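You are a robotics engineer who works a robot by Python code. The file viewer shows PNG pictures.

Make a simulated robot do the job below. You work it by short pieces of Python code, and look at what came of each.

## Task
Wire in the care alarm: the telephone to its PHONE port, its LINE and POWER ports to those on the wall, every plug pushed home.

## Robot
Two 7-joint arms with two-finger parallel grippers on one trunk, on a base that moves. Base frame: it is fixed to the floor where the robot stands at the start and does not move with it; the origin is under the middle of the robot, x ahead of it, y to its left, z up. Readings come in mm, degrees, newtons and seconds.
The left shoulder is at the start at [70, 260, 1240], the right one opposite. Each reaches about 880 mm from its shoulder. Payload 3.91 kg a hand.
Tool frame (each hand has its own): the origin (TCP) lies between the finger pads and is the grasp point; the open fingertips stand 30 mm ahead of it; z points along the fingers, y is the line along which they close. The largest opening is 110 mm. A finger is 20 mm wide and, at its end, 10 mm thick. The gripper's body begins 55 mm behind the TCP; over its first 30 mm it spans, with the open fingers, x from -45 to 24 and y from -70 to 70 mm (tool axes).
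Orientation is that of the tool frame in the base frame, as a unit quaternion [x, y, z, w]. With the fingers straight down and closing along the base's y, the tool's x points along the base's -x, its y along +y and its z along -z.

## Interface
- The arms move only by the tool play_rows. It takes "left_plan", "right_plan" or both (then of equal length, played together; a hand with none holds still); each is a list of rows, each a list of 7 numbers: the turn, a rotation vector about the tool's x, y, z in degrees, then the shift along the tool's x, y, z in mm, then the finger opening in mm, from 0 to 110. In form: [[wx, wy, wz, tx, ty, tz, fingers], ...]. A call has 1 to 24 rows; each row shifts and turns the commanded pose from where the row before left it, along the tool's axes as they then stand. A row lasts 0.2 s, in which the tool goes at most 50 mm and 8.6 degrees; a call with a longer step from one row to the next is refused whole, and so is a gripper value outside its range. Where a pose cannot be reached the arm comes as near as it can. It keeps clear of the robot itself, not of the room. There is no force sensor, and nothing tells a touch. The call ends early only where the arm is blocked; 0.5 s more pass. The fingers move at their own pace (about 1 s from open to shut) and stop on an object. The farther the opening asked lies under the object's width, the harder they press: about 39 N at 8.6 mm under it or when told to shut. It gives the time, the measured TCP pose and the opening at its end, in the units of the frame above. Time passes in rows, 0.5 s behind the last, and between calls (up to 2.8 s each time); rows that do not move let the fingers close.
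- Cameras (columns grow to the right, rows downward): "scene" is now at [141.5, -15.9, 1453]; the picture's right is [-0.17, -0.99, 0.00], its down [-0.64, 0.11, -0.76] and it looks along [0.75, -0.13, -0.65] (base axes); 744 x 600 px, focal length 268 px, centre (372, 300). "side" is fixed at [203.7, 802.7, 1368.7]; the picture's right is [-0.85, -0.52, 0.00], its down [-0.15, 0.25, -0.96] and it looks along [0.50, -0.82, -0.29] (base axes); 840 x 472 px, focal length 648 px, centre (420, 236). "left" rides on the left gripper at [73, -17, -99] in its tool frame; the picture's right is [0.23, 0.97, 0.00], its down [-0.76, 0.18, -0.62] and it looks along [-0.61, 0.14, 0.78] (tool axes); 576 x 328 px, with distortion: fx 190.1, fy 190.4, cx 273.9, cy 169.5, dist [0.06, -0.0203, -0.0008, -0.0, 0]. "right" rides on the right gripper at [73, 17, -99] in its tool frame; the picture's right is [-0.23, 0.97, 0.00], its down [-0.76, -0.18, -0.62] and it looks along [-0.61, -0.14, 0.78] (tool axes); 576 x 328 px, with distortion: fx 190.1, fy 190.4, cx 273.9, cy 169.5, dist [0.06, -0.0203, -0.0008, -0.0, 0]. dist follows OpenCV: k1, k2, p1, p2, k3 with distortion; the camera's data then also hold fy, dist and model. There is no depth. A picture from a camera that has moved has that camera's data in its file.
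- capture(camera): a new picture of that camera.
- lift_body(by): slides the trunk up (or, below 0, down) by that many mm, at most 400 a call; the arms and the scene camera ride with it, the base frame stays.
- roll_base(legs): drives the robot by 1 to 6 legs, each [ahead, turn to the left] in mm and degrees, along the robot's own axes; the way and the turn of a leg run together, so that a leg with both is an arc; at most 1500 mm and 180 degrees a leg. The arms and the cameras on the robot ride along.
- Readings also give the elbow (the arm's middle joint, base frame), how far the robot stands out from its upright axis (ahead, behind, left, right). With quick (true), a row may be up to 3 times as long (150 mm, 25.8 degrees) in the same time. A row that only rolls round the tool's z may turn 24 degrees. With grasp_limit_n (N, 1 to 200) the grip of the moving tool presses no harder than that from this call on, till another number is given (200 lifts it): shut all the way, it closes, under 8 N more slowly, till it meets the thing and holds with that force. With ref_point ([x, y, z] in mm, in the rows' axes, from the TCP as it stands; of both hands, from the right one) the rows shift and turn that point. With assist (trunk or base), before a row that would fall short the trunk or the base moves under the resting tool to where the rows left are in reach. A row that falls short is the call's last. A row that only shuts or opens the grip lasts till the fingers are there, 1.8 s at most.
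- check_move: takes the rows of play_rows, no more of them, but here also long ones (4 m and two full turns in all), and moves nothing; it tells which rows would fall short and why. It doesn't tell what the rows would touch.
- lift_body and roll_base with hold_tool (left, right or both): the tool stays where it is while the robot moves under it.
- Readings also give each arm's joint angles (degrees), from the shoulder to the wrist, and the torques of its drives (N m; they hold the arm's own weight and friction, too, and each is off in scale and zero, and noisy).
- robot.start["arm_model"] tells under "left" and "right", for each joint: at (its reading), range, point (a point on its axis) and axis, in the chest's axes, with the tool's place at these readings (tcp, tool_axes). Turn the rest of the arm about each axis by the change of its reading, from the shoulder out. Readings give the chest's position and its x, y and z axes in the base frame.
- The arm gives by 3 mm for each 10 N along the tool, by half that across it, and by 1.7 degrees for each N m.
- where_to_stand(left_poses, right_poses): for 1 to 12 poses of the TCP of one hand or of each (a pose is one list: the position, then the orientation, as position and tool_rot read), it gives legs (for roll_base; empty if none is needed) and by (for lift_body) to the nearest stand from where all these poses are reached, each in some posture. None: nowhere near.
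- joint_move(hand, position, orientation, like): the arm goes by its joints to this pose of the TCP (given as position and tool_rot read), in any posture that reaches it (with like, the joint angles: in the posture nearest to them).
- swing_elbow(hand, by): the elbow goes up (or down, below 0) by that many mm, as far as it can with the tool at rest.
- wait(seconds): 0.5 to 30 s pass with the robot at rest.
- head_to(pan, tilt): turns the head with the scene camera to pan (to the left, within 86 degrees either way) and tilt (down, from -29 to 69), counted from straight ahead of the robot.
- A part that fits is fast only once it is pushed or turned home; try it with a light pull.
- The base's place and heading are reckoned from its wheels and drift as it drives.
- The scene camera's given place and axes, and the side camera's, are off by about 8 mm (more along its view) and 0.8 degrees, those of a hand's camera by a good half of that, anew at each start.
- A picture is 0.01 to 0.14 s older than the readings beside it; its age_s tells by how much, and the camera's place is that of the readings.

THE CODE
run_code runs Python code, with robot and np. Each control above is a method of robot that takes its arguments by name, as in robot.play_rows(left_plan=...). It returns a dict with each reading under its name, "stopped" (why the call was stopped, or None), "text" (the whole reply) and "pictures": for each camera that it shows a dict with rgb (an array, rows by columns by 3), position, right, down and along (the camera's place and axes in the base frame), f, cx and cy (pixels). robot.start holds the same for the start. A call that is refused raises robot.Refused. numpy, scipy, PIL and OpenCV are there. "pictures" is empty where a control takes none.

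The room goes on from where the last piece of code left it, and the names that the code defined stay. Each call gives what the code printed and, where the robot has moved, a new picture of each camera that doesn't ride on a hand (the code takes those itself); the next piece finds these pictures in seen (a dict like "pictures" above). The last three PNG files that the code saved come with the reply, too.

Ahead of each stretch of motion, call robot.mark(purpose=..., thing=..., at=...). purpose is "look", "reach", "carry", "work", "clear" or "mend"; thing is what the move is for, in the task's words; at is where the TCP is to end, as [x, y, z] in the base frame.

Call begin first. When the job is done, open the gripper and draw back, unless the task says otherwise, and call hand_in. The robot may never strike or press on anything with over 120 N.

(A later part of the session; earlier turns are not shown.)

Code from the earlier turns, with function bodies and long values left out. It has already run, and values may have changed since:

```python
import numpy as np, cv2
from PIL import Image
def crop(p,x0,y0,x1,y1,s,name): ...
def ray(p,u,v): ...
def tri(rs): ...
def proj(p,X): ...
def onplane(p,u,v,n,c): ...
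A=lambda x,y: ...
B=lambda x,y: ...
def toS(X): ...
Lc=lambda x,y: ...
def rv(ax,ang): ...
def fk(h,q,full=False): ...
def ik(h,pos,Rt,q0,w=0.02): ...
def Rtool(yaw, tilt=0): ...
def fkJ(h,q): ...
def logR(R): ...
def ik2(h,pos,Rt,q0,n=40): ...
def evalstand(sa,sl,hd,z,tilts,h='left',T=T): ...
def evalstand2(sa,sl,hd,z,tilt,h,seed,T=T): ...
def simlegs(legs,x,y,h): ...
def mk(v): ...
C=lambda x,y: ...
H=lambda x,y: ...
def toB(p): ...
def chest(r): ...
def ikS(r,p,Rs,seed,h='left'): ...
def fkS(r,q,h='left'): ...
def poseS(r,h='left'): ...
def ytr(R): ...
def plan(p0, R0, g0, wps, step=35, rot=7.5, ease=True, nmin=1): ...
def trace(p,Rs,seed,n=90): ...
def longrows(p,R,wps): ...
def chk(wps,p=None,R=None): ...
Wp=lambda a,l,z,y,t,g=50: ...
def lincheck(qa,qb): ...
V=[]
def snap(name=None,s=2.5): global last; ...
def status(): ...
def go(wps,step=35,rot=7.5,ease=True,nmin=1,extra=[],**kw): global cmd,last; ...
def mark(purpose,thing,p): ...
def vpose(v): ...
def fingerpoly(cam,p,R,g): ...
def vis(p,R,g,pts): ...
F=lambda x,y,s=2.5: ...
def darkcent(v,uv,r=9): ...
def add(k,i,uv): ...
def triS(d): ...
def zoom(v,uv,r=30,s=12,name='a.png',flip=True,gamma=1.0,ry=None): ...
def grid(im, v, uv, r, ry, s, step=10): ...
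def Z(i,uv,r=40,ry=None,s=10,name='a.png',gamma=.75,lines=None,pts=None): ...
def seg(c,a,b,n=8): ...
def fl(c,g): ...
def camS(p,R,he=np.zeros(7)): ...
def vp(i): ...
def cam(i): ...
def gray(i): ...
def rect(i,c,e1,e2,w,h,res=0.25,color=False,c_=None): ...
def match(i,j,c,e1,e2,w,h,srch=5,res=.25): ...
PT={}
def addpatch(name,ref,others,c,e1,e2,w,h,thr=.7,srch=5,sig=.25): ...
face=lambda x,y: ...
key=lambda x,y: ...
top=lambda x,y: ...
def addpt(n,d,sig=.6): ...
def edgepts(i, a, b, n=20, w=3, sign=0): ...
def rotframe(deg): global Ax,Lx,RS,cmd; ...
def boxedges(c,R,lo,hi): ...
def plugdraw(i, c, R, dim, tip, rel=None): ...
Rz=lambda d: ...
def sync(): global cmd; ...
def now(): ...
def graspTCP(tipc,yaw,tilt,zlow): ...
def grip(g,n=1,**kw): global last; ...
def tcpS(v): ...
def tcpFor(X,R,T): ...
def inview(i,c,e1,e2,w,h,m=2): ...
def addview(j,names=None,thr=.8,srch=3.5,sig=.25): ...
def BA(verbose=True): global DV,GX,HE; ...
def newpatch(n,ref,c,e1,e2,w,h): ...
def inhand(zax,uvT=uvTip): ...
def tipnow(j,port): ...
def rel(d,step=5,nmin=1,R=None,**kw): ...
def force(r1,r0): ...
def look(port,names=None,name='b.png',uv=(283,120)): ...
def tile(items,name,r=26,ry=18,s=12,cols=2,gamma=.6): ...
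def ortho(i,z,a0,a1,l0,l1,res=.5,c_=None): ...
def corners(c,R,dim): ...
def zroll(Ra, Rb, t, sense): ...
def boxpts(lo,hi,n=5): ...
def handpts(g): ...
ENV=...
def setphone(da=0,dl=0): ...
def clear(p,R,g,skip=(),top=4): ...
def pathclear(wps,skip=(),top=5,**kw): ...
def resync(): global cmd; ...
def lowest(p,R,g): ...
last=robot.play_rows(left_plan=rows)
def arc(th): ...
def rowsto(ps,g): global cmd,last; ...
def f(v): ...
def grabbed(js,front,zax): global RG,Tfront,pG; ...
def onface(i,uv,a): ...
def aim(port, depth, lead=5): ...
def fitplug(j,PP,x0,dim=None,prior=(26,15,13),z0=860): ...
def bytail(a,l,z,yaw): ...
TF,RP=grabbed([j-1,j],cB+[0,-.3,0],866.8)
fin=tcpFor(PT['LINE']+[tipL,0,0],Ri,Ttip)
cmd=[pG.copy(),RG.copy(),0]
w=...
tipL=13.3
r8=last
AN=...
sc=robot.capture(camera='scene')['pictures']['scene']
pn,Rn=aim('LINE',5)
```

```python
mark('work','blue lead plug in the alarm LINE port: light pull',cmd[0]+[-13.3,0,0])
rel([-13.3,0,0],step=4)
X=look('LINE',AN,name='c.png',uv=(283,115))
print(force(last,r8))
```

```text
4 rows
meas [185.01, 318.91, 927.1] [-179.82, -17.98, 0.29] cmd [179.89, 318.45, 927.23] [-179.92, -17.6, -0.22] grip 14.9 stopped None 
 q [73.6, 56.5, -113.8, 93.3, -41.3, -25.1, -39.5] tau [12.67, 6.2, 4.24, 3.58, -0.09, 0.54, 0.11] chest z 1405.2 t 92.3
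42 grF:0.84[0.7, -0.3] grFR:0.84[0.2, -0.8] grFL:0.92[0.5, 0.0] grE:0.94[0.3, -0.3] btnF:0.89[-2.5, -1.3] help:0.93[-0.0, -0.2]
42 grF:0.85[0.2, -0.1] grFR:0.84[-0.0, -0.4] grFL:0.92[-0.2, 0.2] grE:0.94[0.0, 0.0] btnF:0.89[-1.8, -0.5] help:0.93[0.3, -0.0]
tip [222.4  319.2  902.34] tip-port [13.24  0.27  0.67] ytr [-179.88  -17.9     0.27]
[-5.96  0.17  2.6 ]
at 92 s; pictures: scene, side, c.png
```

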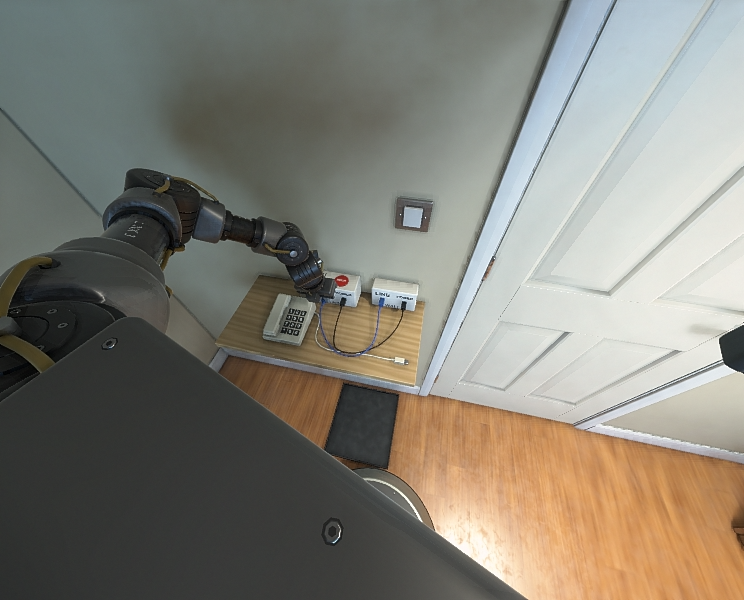

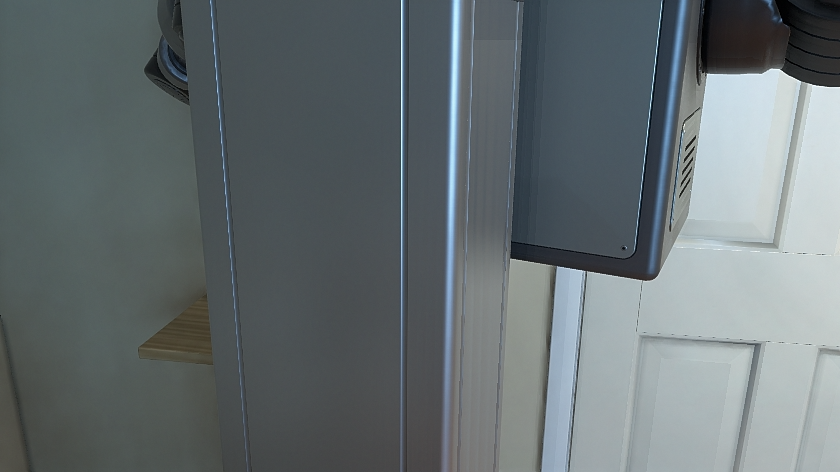

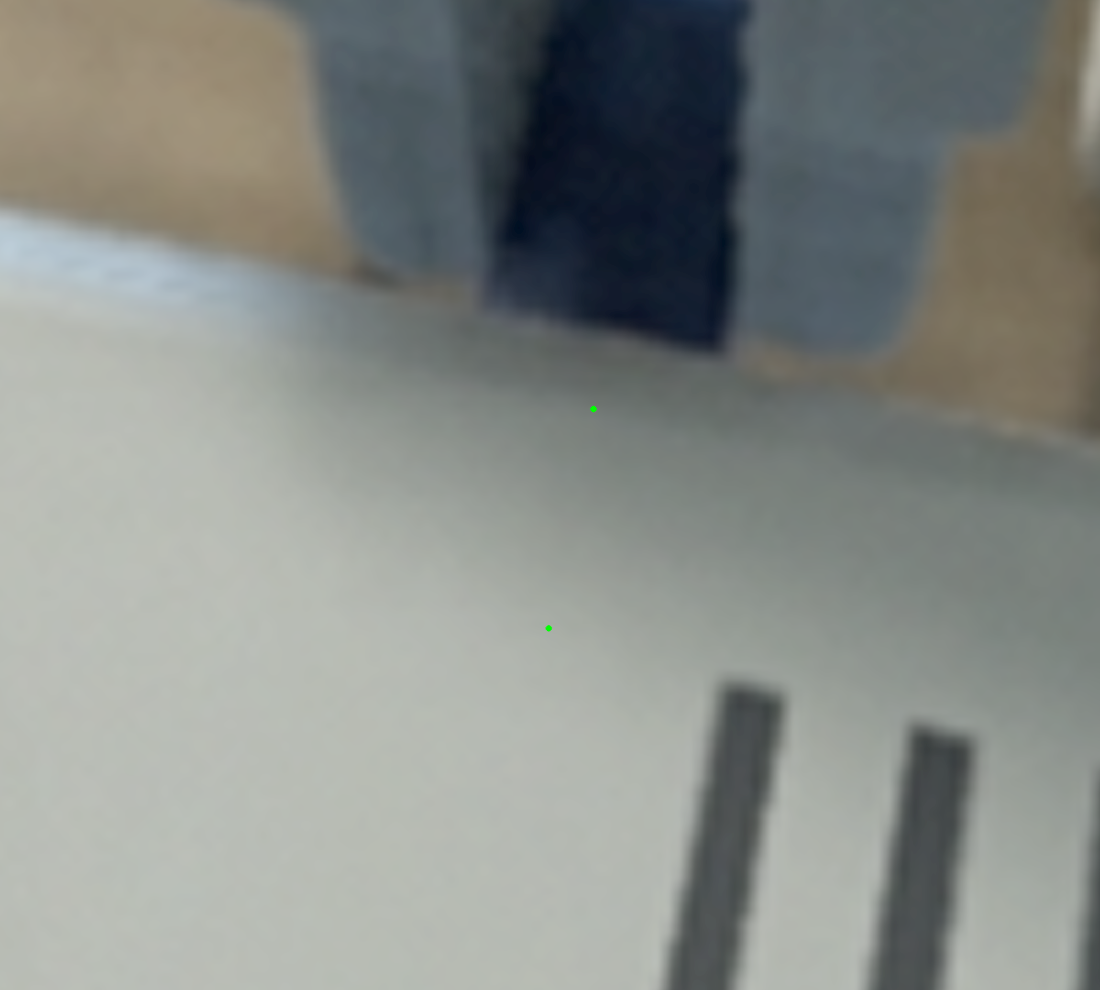

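```python
import inspect
for k,v in ENV.items(): print(k,v)
print(AN); print({k:np.round(v,1) for k,v in PT.items()})
for i in range(len(V)):
    try:
        p,R=vp(i); print(i,np.round(p,0),ytr(R))
    except Exception as e: print(i,e)
crop(robot.capture(camera='scene')['pictures']['scene'],205,255,435,395,6,'a.png')
```

```text
<lambda> (a, l, z, y, t, g=50)
shelf ([-9, -2, 835], [284, 612, 860])
alarm ([209, 220, 860], [284, 418, 942])
help ([223, 250, 942], [272, 299, 947])
wbox ([233.6, 27, 860], [284, 171, 942])
wall ([283, -500, 0], [400, 1200, 2000])
switch ([268, 15, 1135], [284, 120, 1245])
plugP ([172, 249, 895], [209, 265, 909])
ph0 ([np.int64(33), 349, 860], [np.int64(54), 470, np.float64(884.99)])
hs0 ([np.int64(33), 422, 860], [np.int64(54), 468, np.float64(905.99)])
ph1 ([np.int64(54), 349, 860], [np.int64(75), 470, np.float64(888.98)])
hs1 ([np.int64(54), 422, 860], [np.int64(75), 468, np.float64(909.98)])
ph2 ([np.int64(75), 349, 860], [np.int64(96), 470, np.float64(892.97)])
hs2 ([np.int64(75), 422, 860], [np.int64(96), 468, np.float64(913.97)])
ph3 ([np.int64(96), 349, 860], [np.int64(117), 470, np.float64(896.96)])
hs3 ([np.int64(96), 422, 860], [np.int64(117), 468, np.float64(917.96)])
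ph4 ([np.int64(117), 349, 860], [np.int64(138), 470, np.float64(900.95)])
hs4 ([np.int64(117), 422, 860], [np.int64(138), 468, np.float64(921.95)])
ph5 ([np.int64(138), 349, 860], [np.int64(159), 470, np.float64(904.94)])
hs5 ([np.int64(138), 422, 860], [np.int64(159), 468, np.float64(925.94)])
ph6 ([np.int64(159), 349, 860], [np.int64(180), 470, np.float64(908.93)])
hs6 ([np.int64(159), 422, 860], [np.int64(180), 468, np.float64(929.93)])
plugW ([197, 55, 895], [233, 71, 909])
plugWL ([197, 127, 895], [233, 143, 909])
['LINE', 'PHONE', 'tLI', 'tWER', 'tONE', 'k1', 'k2', 'k3', 'k4', 'k5', 'k6', 'grF', 'grFR', 'grFL', 'grE', 'btnF', 'help', 'tWLINE', 'wLI']
{'PHONE': array([209.3, 380.8, 901.7]), 'LINE': array([209.2, 318.9, 901.7]), 'POWER': array([209. , 257.1, 901.7]), 'tONE': array([209.4, 371.1, 924.4]), 'tLI': array([209.5, 331.1, 924.4]), 'tWER': array([209.4, 246.1, 924.1]), 'tALA': array([209.3, 305.6, 870.6]), 'tRM': array([209.5, 277.5, 870.4]), 'WLINE': array([233.8, 135.1, 901.8]), 'k1': array([125.2, 407. , 902.7]), 'k2': array([125.3, 387.1, 902.7]), 'k3': array([125.3, 367.2, 902.8]), 'k5': array([103.8, 387. , 898.7]), 'k6': array([103.8, 367. , 898.7]), 'grR': array([247.1, 336.6, 941.8]), 'grF': array([224.6, 368.6, 942.2]), 'grB': array([269.9, 380.2, 942.2]), 'bk_relief': array([198.5, 544.3, 866.7]), 'bk_rtf': array([205.4, 555.2, 872.7]), 'shelfBL': array([283.2, 611.1, 860.2]), 'WPOWER': array([233.6,  62.9, 901.6]), 'tWLINE': array([234.1, 134.7, 924.9]), 'tWPO': array([233.8,  74.7, 924.7]), 'help': array([247. , 274.4, 946.3]), 'grFR': array([225.3, 331.5, 941.8]), 'grFL': array([225. , 391.7, 942.1]), 'k4': array([103.8, 405.9, 898.4]), 'k8': array([ 82.3, 385.7, 894.4]), 'k9': array([ 82.3, 365.7, 894.7]), 'grE': array([225.1, 327. , 941.9]),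 'btnF': array([224.9, 274.3, 938.9]), 'wLI': array([234. , 147.4, 924.5]), 'wO': array([233.8,  74.9, 924.4]), 'wW': array([234. , 117.1, 870.4]), 'wI': array([233.9, 143. , 924.8])}
0 [ 157.  117. 1335.] [-18.81  -0.14  -0.04]
1 [ 103.  211. 1003.] [-18.62  25.3   -0.04]
2 [140. 352. 985.] [-34.85  15.26   0.06]
3 [188. 556. 939.] [-88.48 -24.77   0.11]
4 [198. 555. 892.] [-89.36 -24.98  -0.19]
5 [198. 554. 893.] [-89.36 -25.1    0.03]
6 [ 125.  274. 1050.] [-177.89  -25.05   -0.2 ]
7 [134. 263. 978.] [-179.8   -25.14    0.03]
8 [155. 256. 928.] [-179.81  -25.02    0.02]
9 [175. 257. 928.] [-179.85  -24.82    0.01]
10 [180. 257. 928.] [-179.9   -24.47   -0.  ]
11 [182. 257. 928.] [179.96 -24.16  -0.06]
12 [182. 257. 928.] [179.8  -24.04  -0.12]
13 [181. 257. 928.] [-179.8   -25.26    0.07]
14 [181. 257. 927.] [-179.71  -25.49    0.17]
15 [184. 108. 935.] [-37.43  25.    -0.08]
16 [201.  96. 899.] [-37.45  24.95  -0.09]
17 [160. 109. 896.] [-14.    32.52 -41.84]
18 [155. 117. 909.] [-14.02  32.49 -41.81]
19 [174.  88. 904.] [-20.7   19.71  -0.09]
20 [180. 105. 910.] [-20.64  19.74  -0.24]
21 [185. 114. 906.] [-20.76  19.66  -0.16]
22 [167.  89. 892.] [-12.19  21.97   0.06]
23 [167.  89. 892.] [-12.2   22.     0.01]
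24 [184.  64. 927.] [-0.44 22.2   0.08]
25 [201.  63. 926.] [ 0.07 22.12  0.1 ]
26 [208.  63. 927.] [-0.32 21.36  0.05]
27 [209.  63. 927.] [-0.26 21.03  0.13]
28 [207.  63. 926.] [ 0.16 22.52 -0.11]
29 [ 15.  77. 932.] [-90.27  21.87   0.19]
30 [ 10.  63. 893.] [-89.78  22.33   0.12]
31 [ 10.  63. 893.] [-89.78  22.21   0.15]
32 [181. 134. 928.] [ 0.15 22.1   0.27]
33 [198. 135. 927.] [-0.06 21.88  0.32]
34 [208. 135. 927.] [-0.35 21.41  0.24]
35 [207. 135. 927.] [-0.06 22.52  0.19]
36 [ 11. 490. 945.] [-90.03 -19.02  -0.21]
37 [  9. 483. 893.] [-88.93 -17.45   0.04]
38 [  9. 484. 893.] [-88.93 -17.44   0.05]
39 [158. 320. 928.] [179.99 -17.19   0.23]
40 [175. 319. 928.] [179.88 -17.34   0.27]
41 [185. 320. 929.] [179.7  -16.44   0.31]
42 [185. 319. 928.] [-179.88  -17.9     0.27]
at 92 s; pictures: a.png
```

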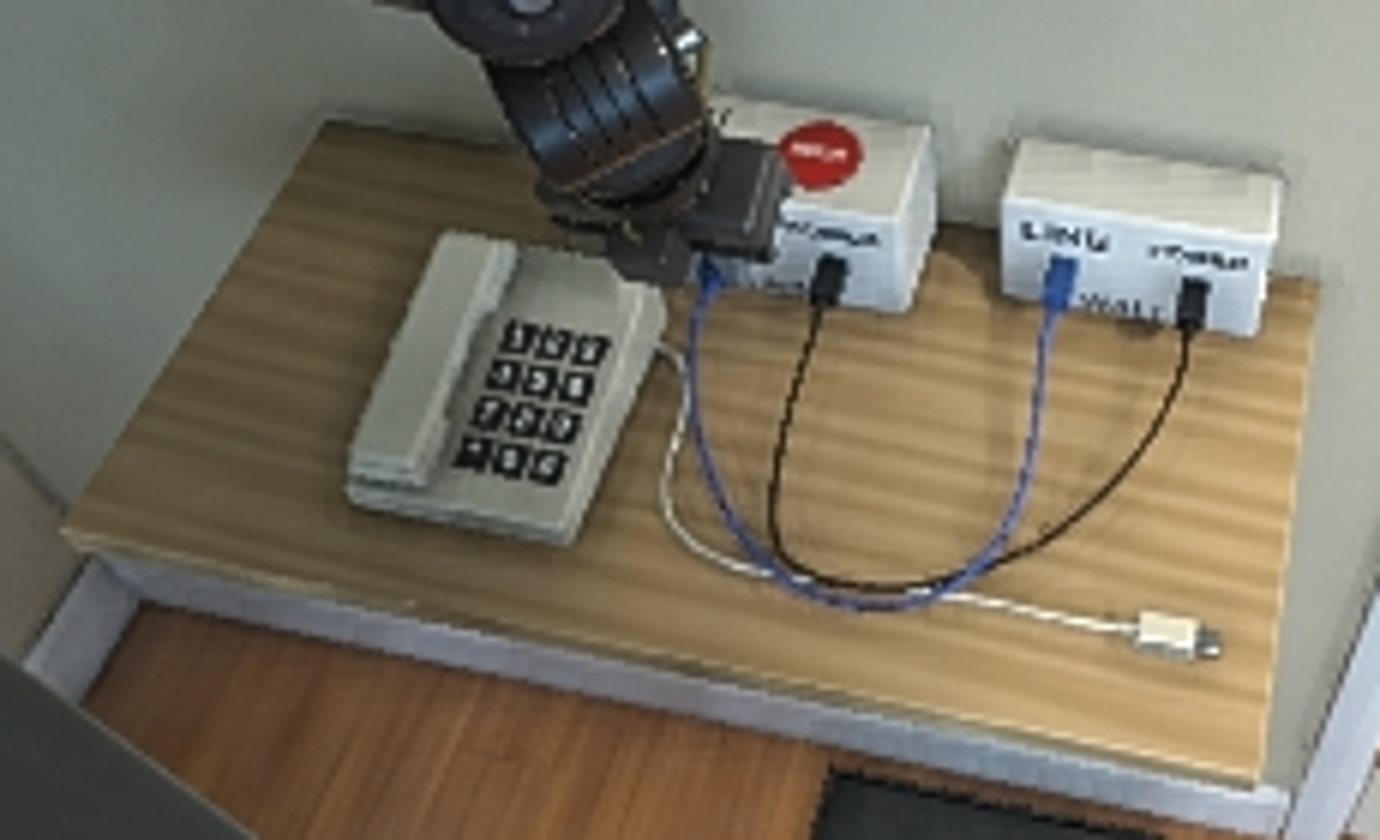

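```python
from PIL import Image
def show(i,name,s=2.5,flip=False):
    v=V[i]
    im=Image.fromarray(v['rgb'] if isinstance(v,dict) and 'rgb' in v else v['pic']['rgb'] if isinstance(v,dict) else v[0]['rgb'])
    im=im.resize((int(im.width*s),int(im.height*s)),Image.BICUBIC)
    if flip: im=im.rotate(180)
    im.save(name)
print(type(V[2]), V[2].keys() if isinstance(V[2],dict) else len(V[2]))
try:
    show(2,'a.png'); show(42,'b.png'); show(7,'c.png')
except Exception as e: print(e)
```

```text
<class 'dict'> dict_keys(['position', 'right', 'down', 'along', 'f', 'cx', 'cy', 'fy', 'dist', 'model', 'age_s', 'rgb', 'tcp', 'R', 'grip', 'g'])
at 92 s; pictures: a.png, b.png, c.png
```

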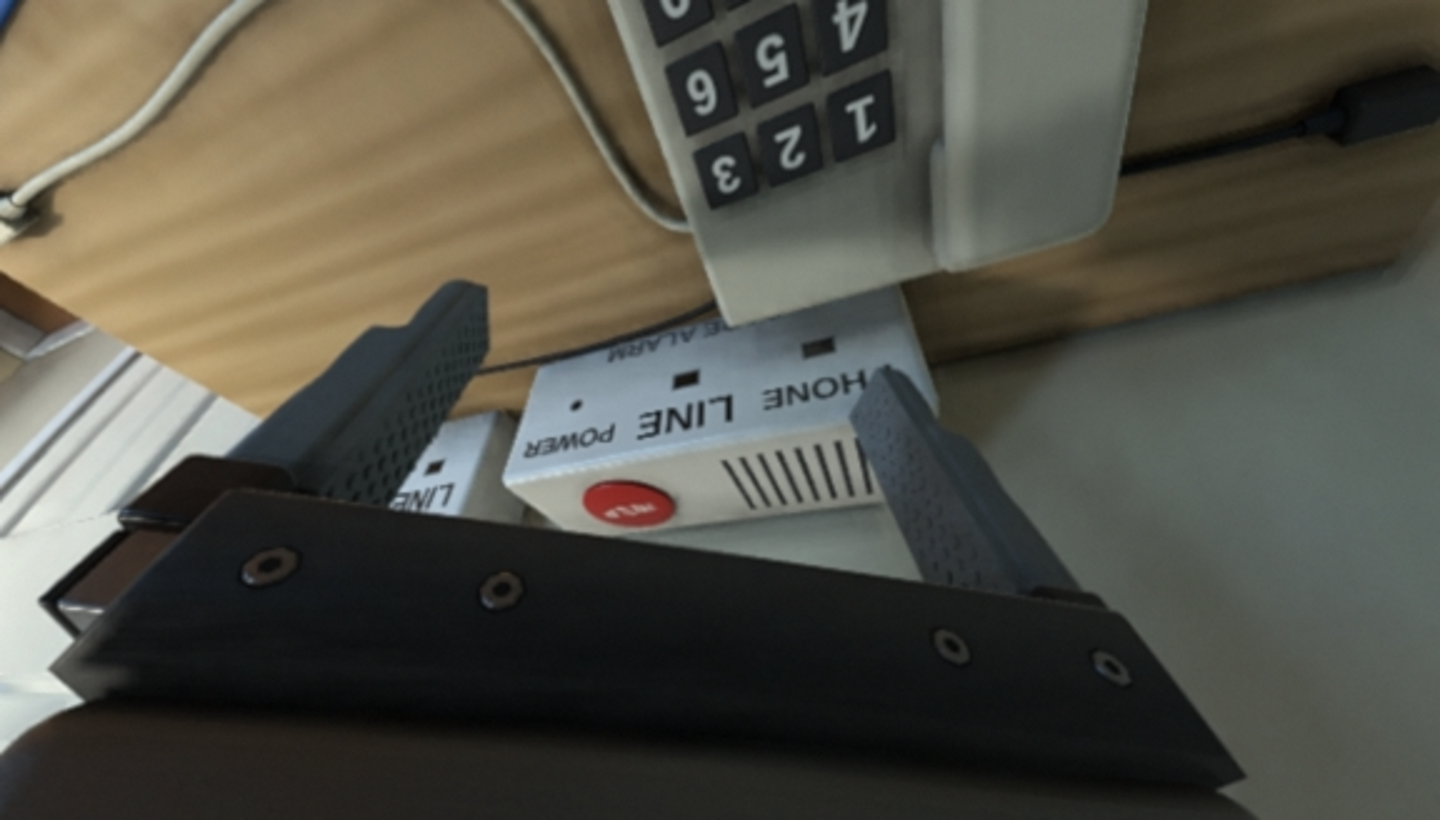

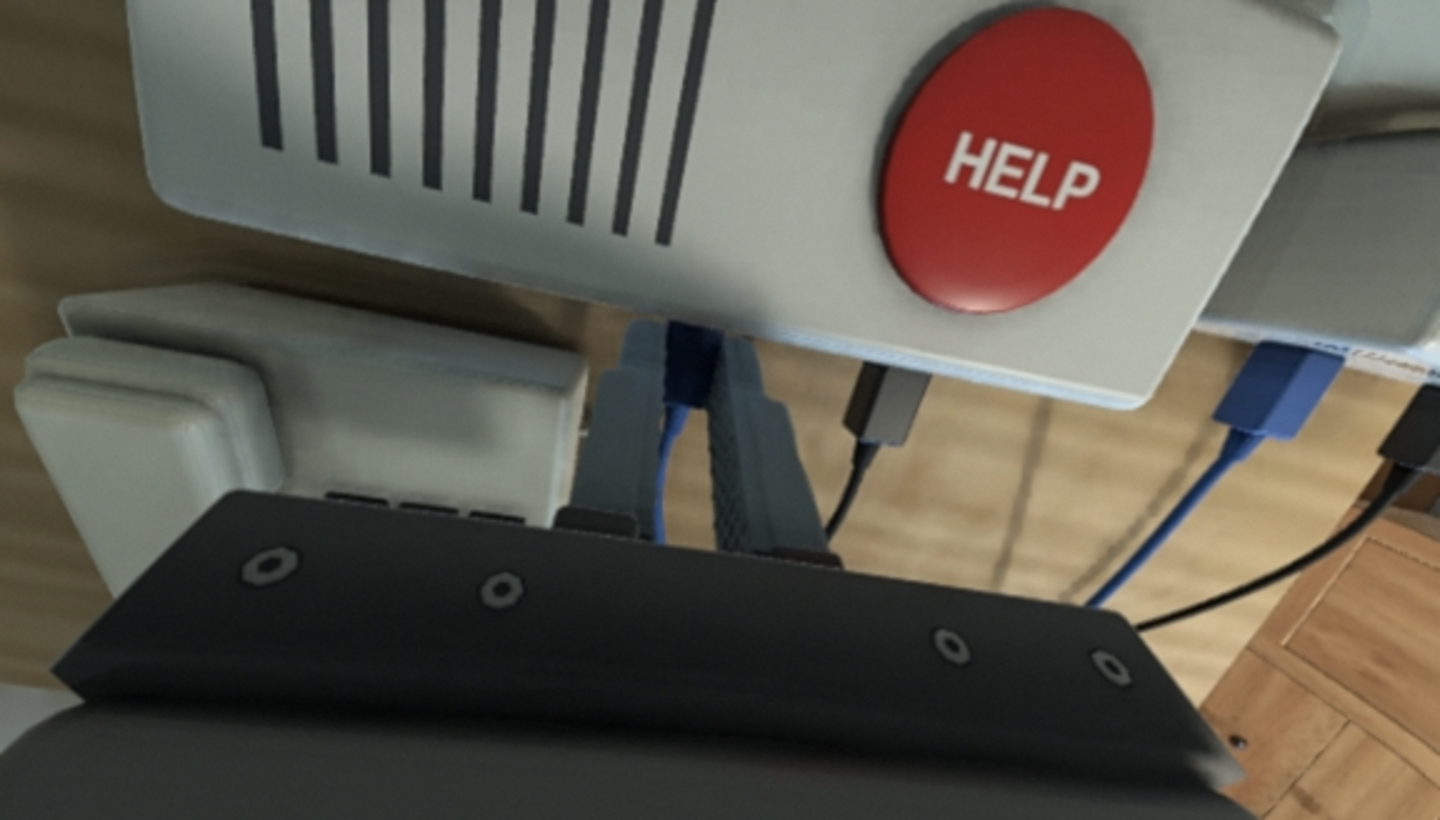

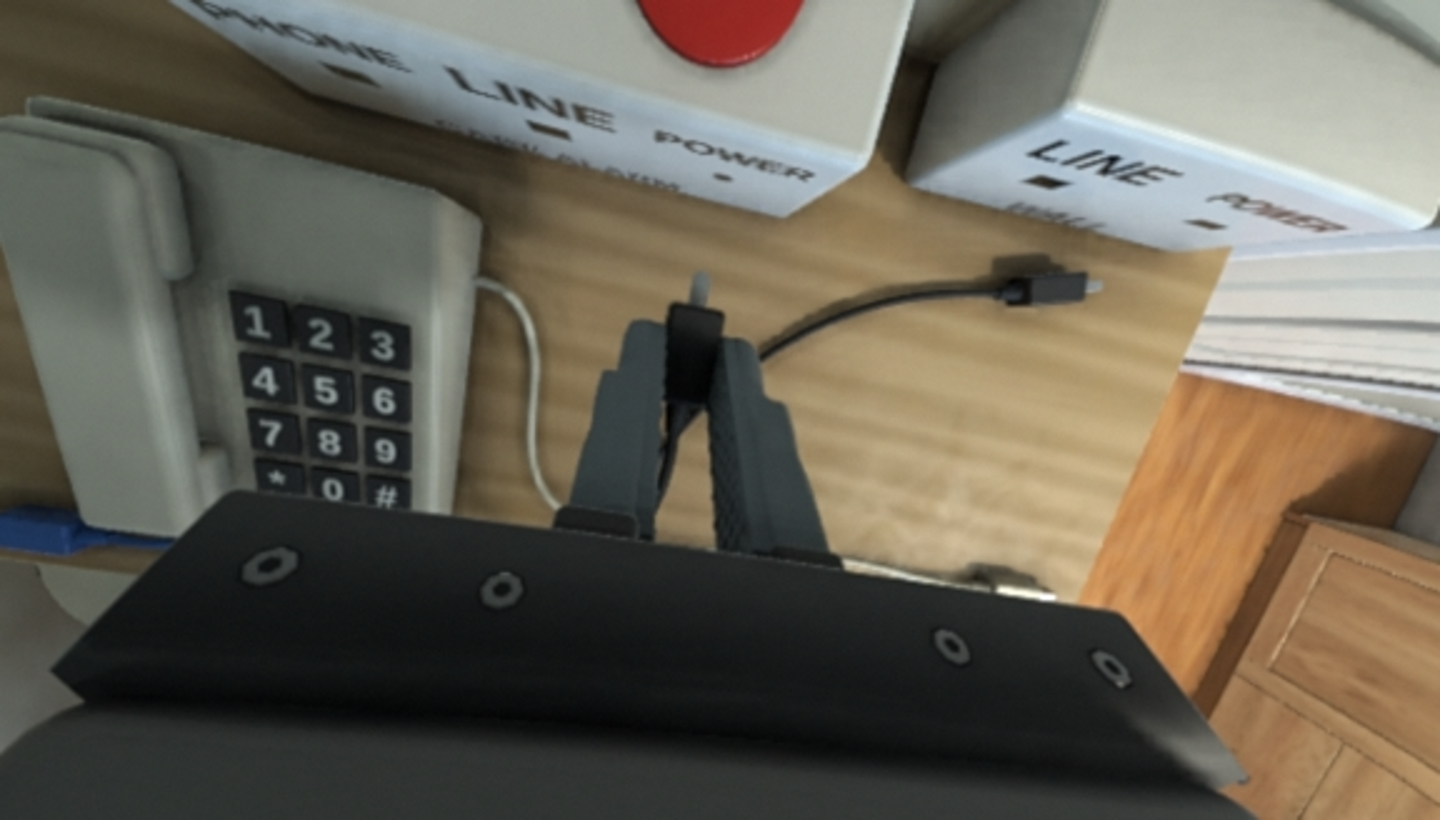

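```python
try:
    print(triS({2:(730/2.5,325/2.5),7:(438/2.5,188/2.5),42:(572/2.5,390/2.5)}))
except Exception as e: print('e',e)
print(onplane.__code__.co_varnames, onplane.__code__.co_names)
print(cam(7).keys())
for i,uv in [(7,(482/2.5,220/2.5)),(42,(587/2.5,355/2.5))]:
    print(i,onplane(cam(i),uv[0],uv[1],np.array([0,0,1.]),860))
Z(42,(170,135),r=90,ry=50,s=7,name='a.png')
Z(39,(140,110),r=130,ry=80,s=5,name='b.png')
Z(7,(110,90),r=110,ry=70,s=6,name='c.png')
```

```text
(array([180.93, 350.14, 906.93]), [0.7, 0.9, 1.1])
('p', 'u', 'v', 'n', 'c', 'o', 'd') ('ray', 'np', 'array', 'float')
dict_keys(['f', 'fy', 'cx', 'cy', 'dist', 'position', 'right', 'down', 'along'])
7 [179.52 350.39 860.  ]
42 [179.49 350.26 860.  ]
at 92 s; pictures: a.png, b.png, c.png
```

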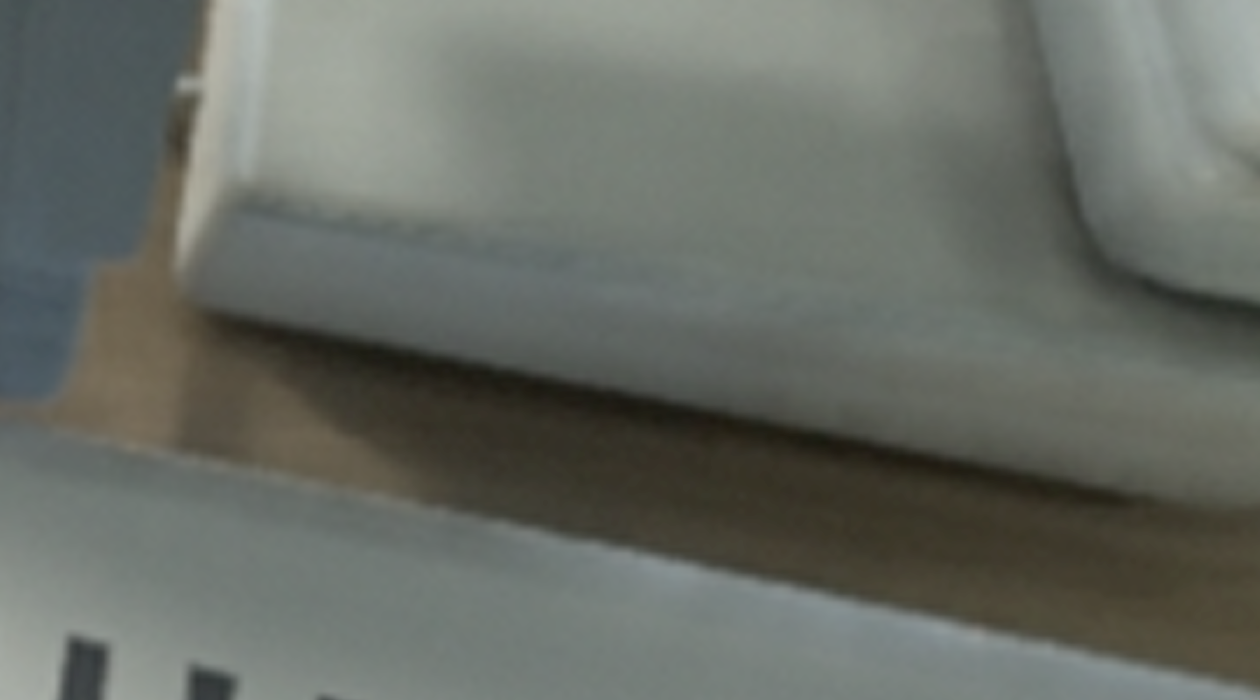

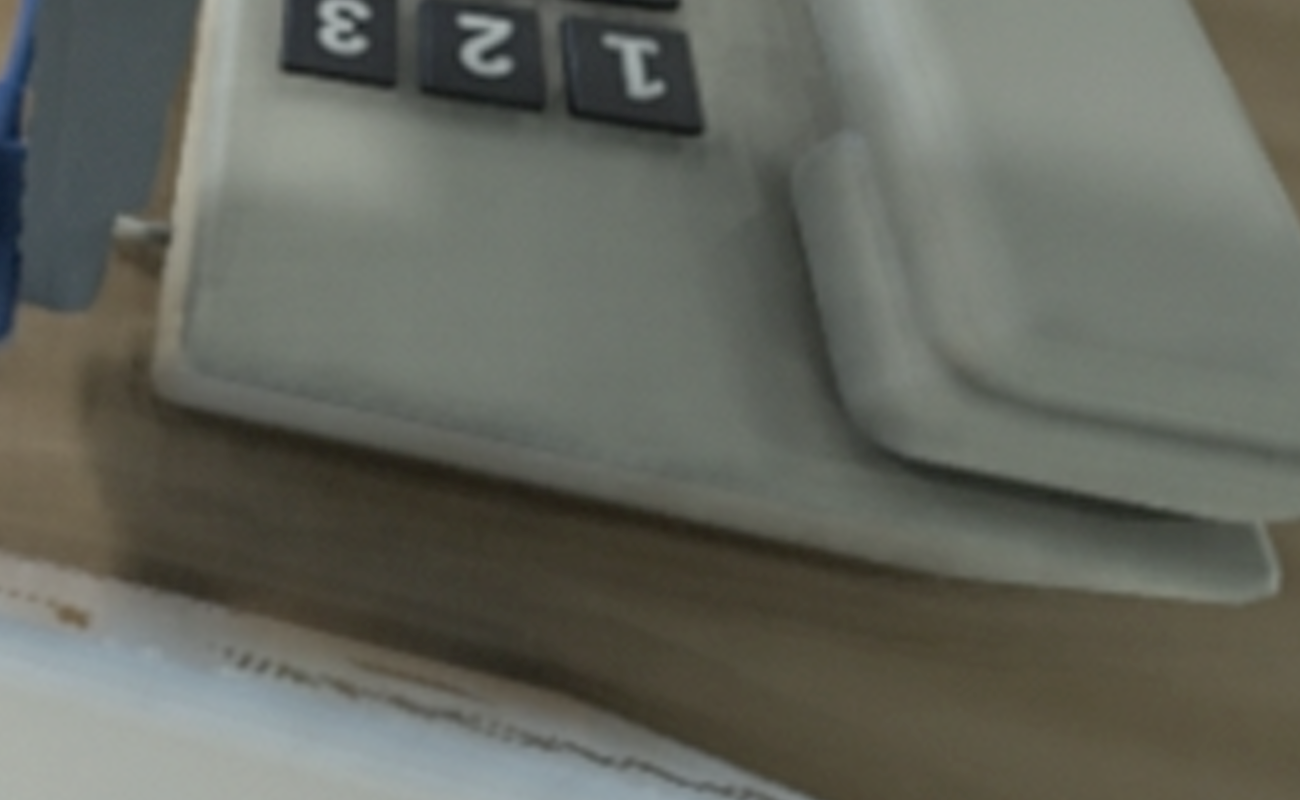

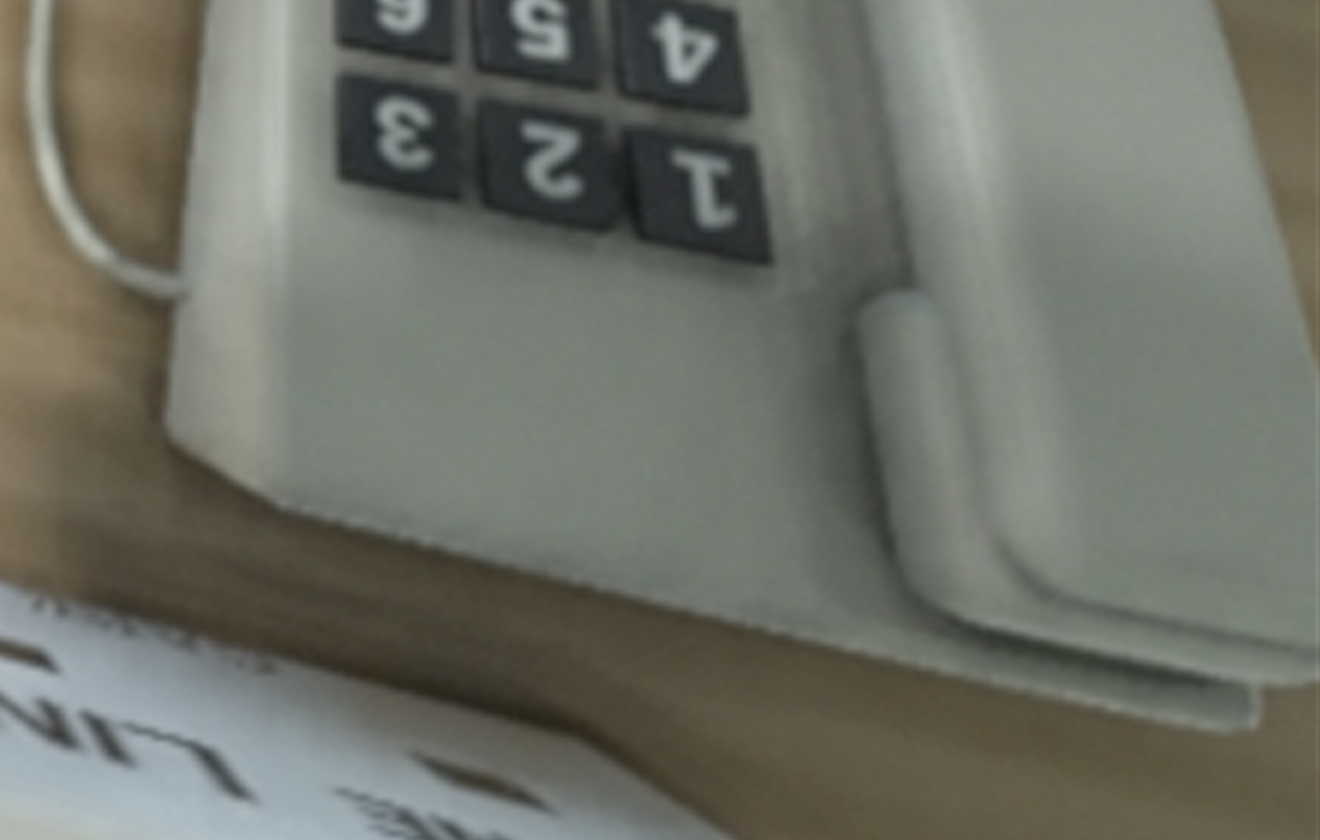

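```python
ENV['plugL']=([172,311,895],[209,327,909])
for tilt in (-8,-10,-12,-15,-17.5):
    R=Rtool(-180,tilt)
    zt=894
    at=(180+10/np.cos(np.radians(tilt))+(908-zt)*np.tan(np.radians(-tilt))+209.3-10*np.cos(np.radians(tilt)))/2
    p=np.array([at,401,zt])-30*R[:,2]
    print(tilt,round(at,1),np.round(p,1),clear(p,R,6,top=6))
print(Rtool(-180,-12))
# handset corners
im=ortho(39,908,130,215,340,490,res=0.2)
print(type(im))
```

```text
-8 195.7 [191.6 401.  923.7] [(1.3, 'f-1', 'hs6'), (3.3, 'cam', 'wall'), (3.4, 'f+1', 'alarm'), (3.4, 'f-1', 'alarm'), (3.5, 'f+1', 'ph6'), (3.5, 'f-1', 'ph6')]
-10 196.0 [190.8 401.  923.5] [(1.0, 'f-1', 'hs6'), (3.1, 'f+1', 'alarm'), (3.1, 'f-1', 'alarm'), (3.3, 'f+1', 'ph6'), (3.3, 'f-1', 'ph6'), (7.2, 'cam', 'wall')]
-12 196.4 [190.1 401.  923.3] [(1.0, 'f-1', 'hs6'), (2.9, 'f+1', 'alarm'), (2.9, 'f-1', 'alarm'), (3.1, 'f+1', 'ph6'), (3.1, 'f-1', 'ph6'), (11.3, 'cam', 'wall')]
-15 196.9 [189.1 401.  923. ] [(1.0, 'f-1', 'hs6'), (2.5, 'f+1', 'alarm'), (2.5, 'f+1', 'ph6'), (2.5, 'f-1', 'alarm'), (2.5, 'f-1', 'ph6'), (17.5, 'cam', 'wall')]
-17.5 197.3 [188.3 401.  922.6] [(1.0, 'f-1', 'hs6'), (2.0, 'f+1', 'ph6'), (2.0, 'f-1', 'ph6'), (2.1, 'f+1', 'alarm'), (2.1, 'f-1', 'alarm'), (17.0, 'f-1', 'hs5')]
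[[ 0.98  0.    0.21]
 [ 0.   -1.    0.  ]
 [ 0.21  0.   -0.98]]
<class 'numpy.ndarray'>
at 92 s; pictures: none, as the robot has not moved
```

```python
Rp=Rtool(-180,-12)
pPull=np.array([190.1,397,923.3])
hov=pPull-23*Rp[:,2]
w0=[(cmd[0]+[3.3,0,0],cmd[1],26)]
mark('clear','blue lead plug',[176,319,952])
go(w0,step=4,extra=[[0,0,0,0,0,0,26]])
w=[(np.array([176,319,951.]),Rtool(-180,-17),26),(np.array([178,338,957.]),Rtool(-180,-15.5),22),(np.array([183,382,955.]),Rtool(-180,-13),8),(hov,Rp,4)]
print(pathclear(w,skip=('plugL',)))
rows=plan(*cmd,w,step=18)
rows=rows[0] if isinstance(rows,tuple) else rows
print(len(rows)); print(robot.check_move(left_plan=[list(map(float,r)) for r in rows])['text'][:400])
```

```text
2 rows
meas [185.36, 319.84, 928.5] [-179.75, -17.4, 0.28] cmd [183.19, 318.45, 927.23] [-179.92, -17.6, -0.22] grip 25.7 stopped None 
 q [73.7, 56.4, -113.7, 92.8, -41.6, -24.2, -39.6] tau [15.62, 5.04, 5.43, 2.04, 0.68, -0.08, 0.15] chest z 1403.7 t 93.1
[(5.7, ('f+1', 'ph6')), (5.7, ('f-1', 'ph6')), (7.7, ('f+1', 'alarm')), (7.7, ('f-1', 'alarm')), (7.8, ('f-1', 'hs6'))]
7
every row is in reach
at 93 s; pictures: scene, side
```

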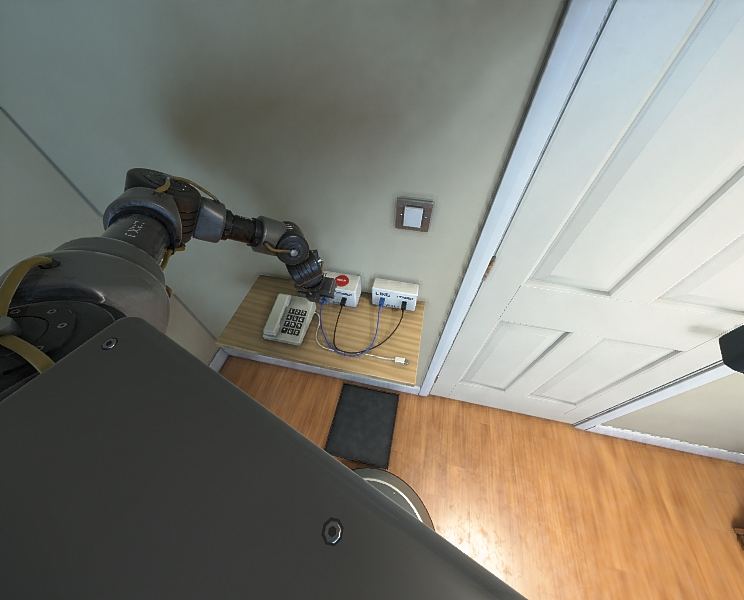

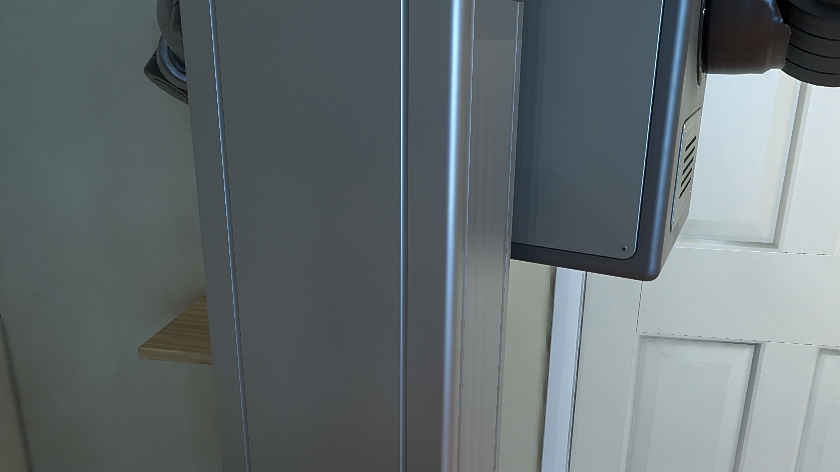

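```python
mark('reach','telephone (its back edge, to draw it clear of the PHONE port)',pPull)
go(w,step=14)
X=look('PHONE',AN,name='c.png',uv=(283,115))
show(len(V)-1,'b.png')
p,R=vp(len(V)-1); print(p,ytr(R),'tip',p+30*R[:,2], 'cmd',cmd[0])
```

```text
9 rows
meas [183.79, 396.82, 945.0] [-179.8, -12.14, 0.39] cmd [185.32, 397.0, 945.8] [-180.0, -12.0, 0.0] grip 3.4 stopped None 
 q [76.6, 63.6, -114.7, 88.0, -43.8, -12.7, -48.2] tau [13.88, 5.82, 5.34, 2.22, 0.75, -0.15, 0.14] chest z 1407.4 t 95.4
43 LINE:0.00 X PHONE:0.00 X tLI:0.00 X tONE:0.00 X grF:0.97[0.7, 0.3] grFR:0.99[0.8, 0.6] grFL:0.98[0.3, 0.6] grE:0.99[0.7, 0.5] btnF:0.00 X help:0.97[0.4, 0.5]
43 LINE:0.00 X PHONE:0.00 X tLI:0.00 X tONE:0.00 X grF:0.97[0.2, -0.2] grFR:0.99[0.1, -0.0] grFL:0.98[-0.2, 0.1] grE:0.99[0.1, -0.1] btnF:0.00 X help:0.97[0.1, -0.0]
tip [220.04 397.42 915.74] tip-port [10.78 16.74 13.99] ytr [-179.71  -12.15    0.36]
[185.16 397.43 945.23] [-179.71  -12.15    0.36] tip [191.47 397.28 915.9 ] cmd [185.32 397.   945.8 ]
at 95 s; pictures: scene, side, c.png, b.png
```

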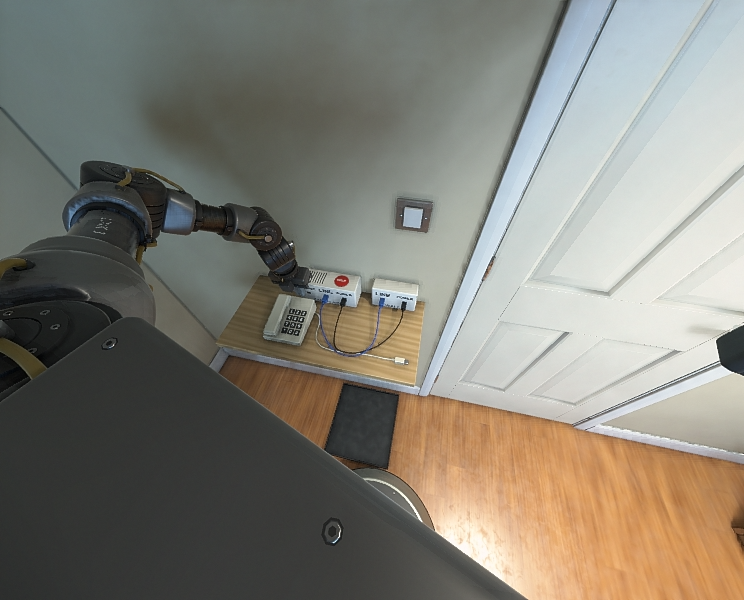

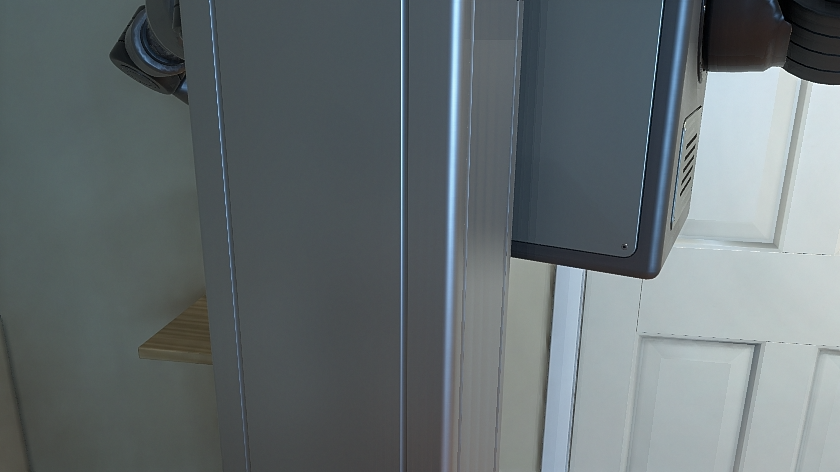

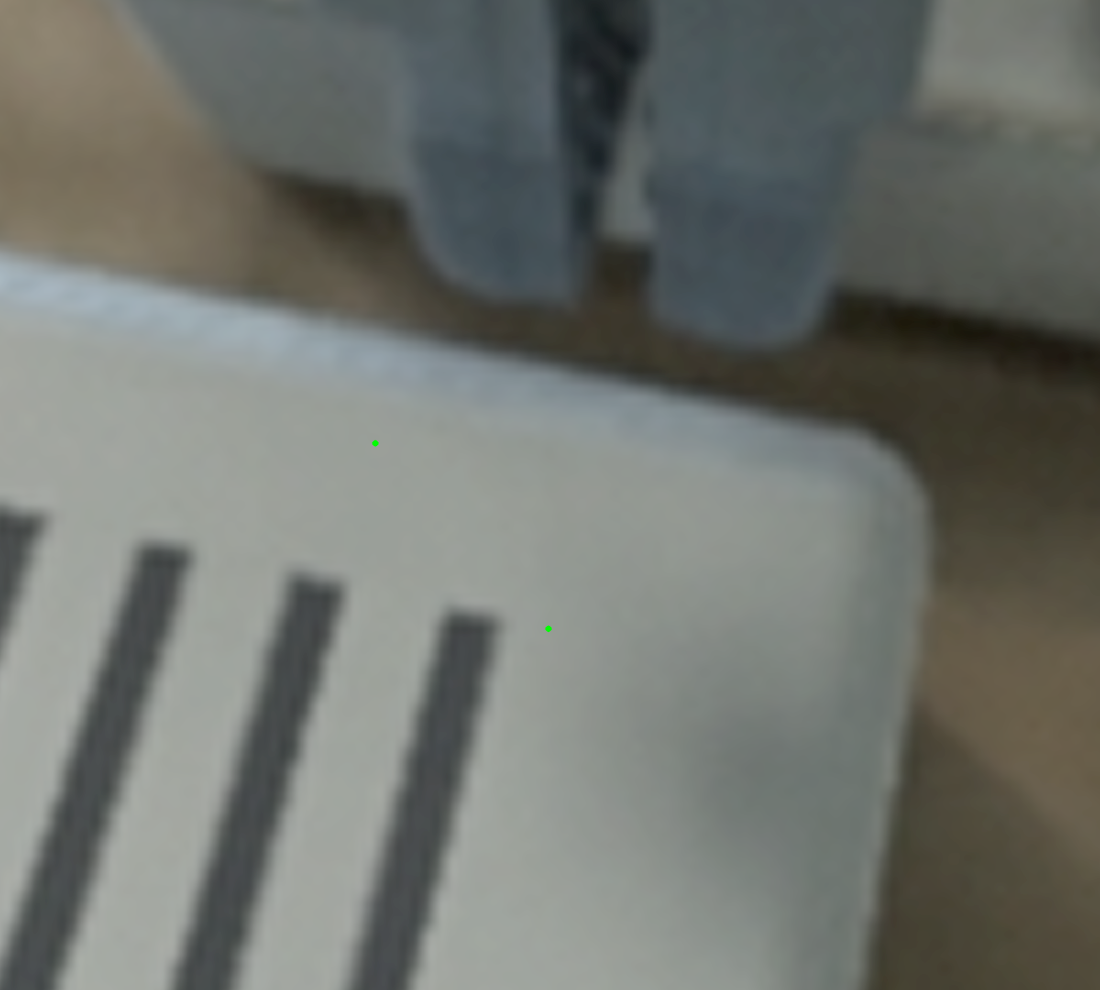

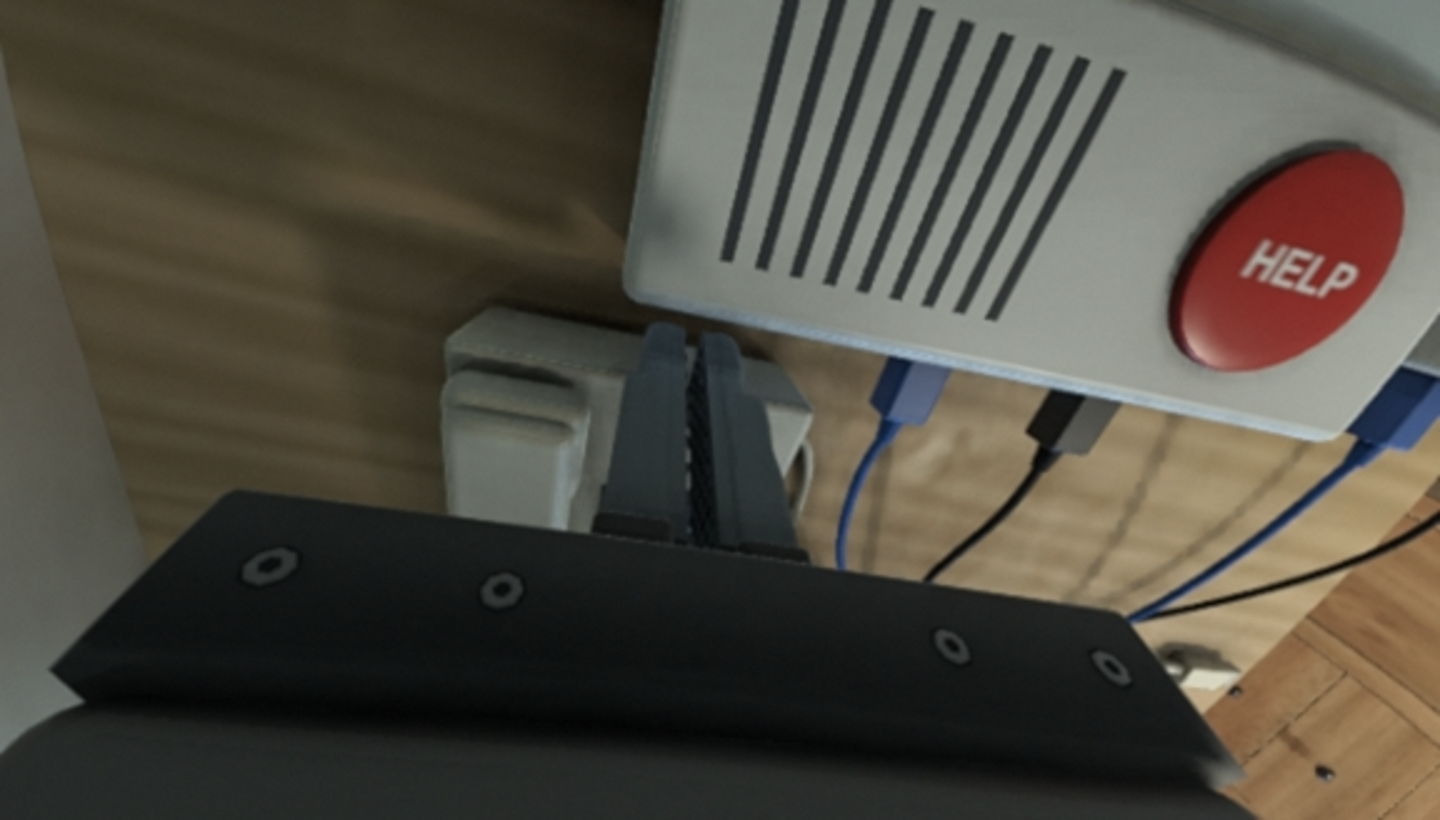

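```python
r8=last
go([(pPull,Rp,4)],step=9)
mark('work','telephone (slide it forward, clear of the PHONE port)',pPull+[-37,0,0])
rel([-11.5,0,0],step=4)
X=look('PHONE',['grF','grFR','grFL','grE','help'],name='c.png',uv=(283,115))
j=len(V)-1
show(j,'b.png')
p,R=vp(j); print(p,ytr(R),'tip',p+30*R[:,2], 'cmd',cmd[0]); print(force(last,r8))
import cv2
def edges(j,da,name):
    im=np.array(Image.fromarray(V[j]['rgb']).resize((1440,820),Image.BICUBIC))
    for a,b in [((180+da,350,860),(180+da,470,860)),((180+da,350,907.5),(180+da,470,907.5)),((180+da,350,860),(180+da,350,907.5)),((180+da,470,860),(180+da,470,907.5))]:
        for t in np.linspace(0,1,14):
            u=proj(cam(j),np.array(a)*(1-t)+np.array(b)*t)
            u=np.ravel(u)
            cv2.circle(im,(int((u[0]+.5)*2.5),int((u[1]+.5)*2.5)),1,(255,0,0),-1)
    Image.fromarray(im[200:600,350:1000]).resize((1300,800),Image.BICUBIC).save(name)
edges(j-1,0,'a.png'); edges(j,0,'c.png')
```

```text
4 rows
meas [190.1, 399.16, 923.9] [-179.8, -12.14, 0.39] cmd [190.1, 397.0, 923.3] [-180.0, -12.0, 0.0] grip 3.4 stopped None 
 q [73.6, 61.5, -114.8, 84.0, -40.8, -11.6, -49.4] tau [14.8, 6.69, 5.58, 1.43, 0.61, 0.0, 0.05] chest z 1407.4 t 96.7
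3 rows
meas [178.99, 397.96, 924.1] [-179.95, -12.23, 0.31] cmd [178.6, 397.0, 923.3] [-180.0, -12.0, 0.0] grip 3.6 stopped None 
 q [73.4, 62.8, -114.7, 86.8, -40.7, -13.4, -48.8] tau [12.16, 6.89, 4.12, 2.09, 0.0, 0.24, 0.18] chest z 1407.4 t 97.6
44 grF:0.96[-0.1, -0.1] grFR:0.98[-0.5, 0.1] grFL:0.97[-0.4, -0.1] grE:0.98[-0.5, -0.0]
44 grF:0.96[0.2, -0.1] grFR:0.98[-0.0, 0.0] grFL:0.97[-0.1, -0.0] grE:0.98[-0.1, -0.1]
tip [214.04 397.6  894.94] tip-port [ 4.8  16.9  -6.81] ytr [-179.82  -12.24    0.33]
[179.12 397.66 924.38] [-179.82  -12.24    0.33] tip [185.48 397.51 895.06] cmd [178.6 397.  923.3]
[-2.65  0.84 -0.67]
at 98 s; pictures: scene, side, b.png, a.png, c.png
```

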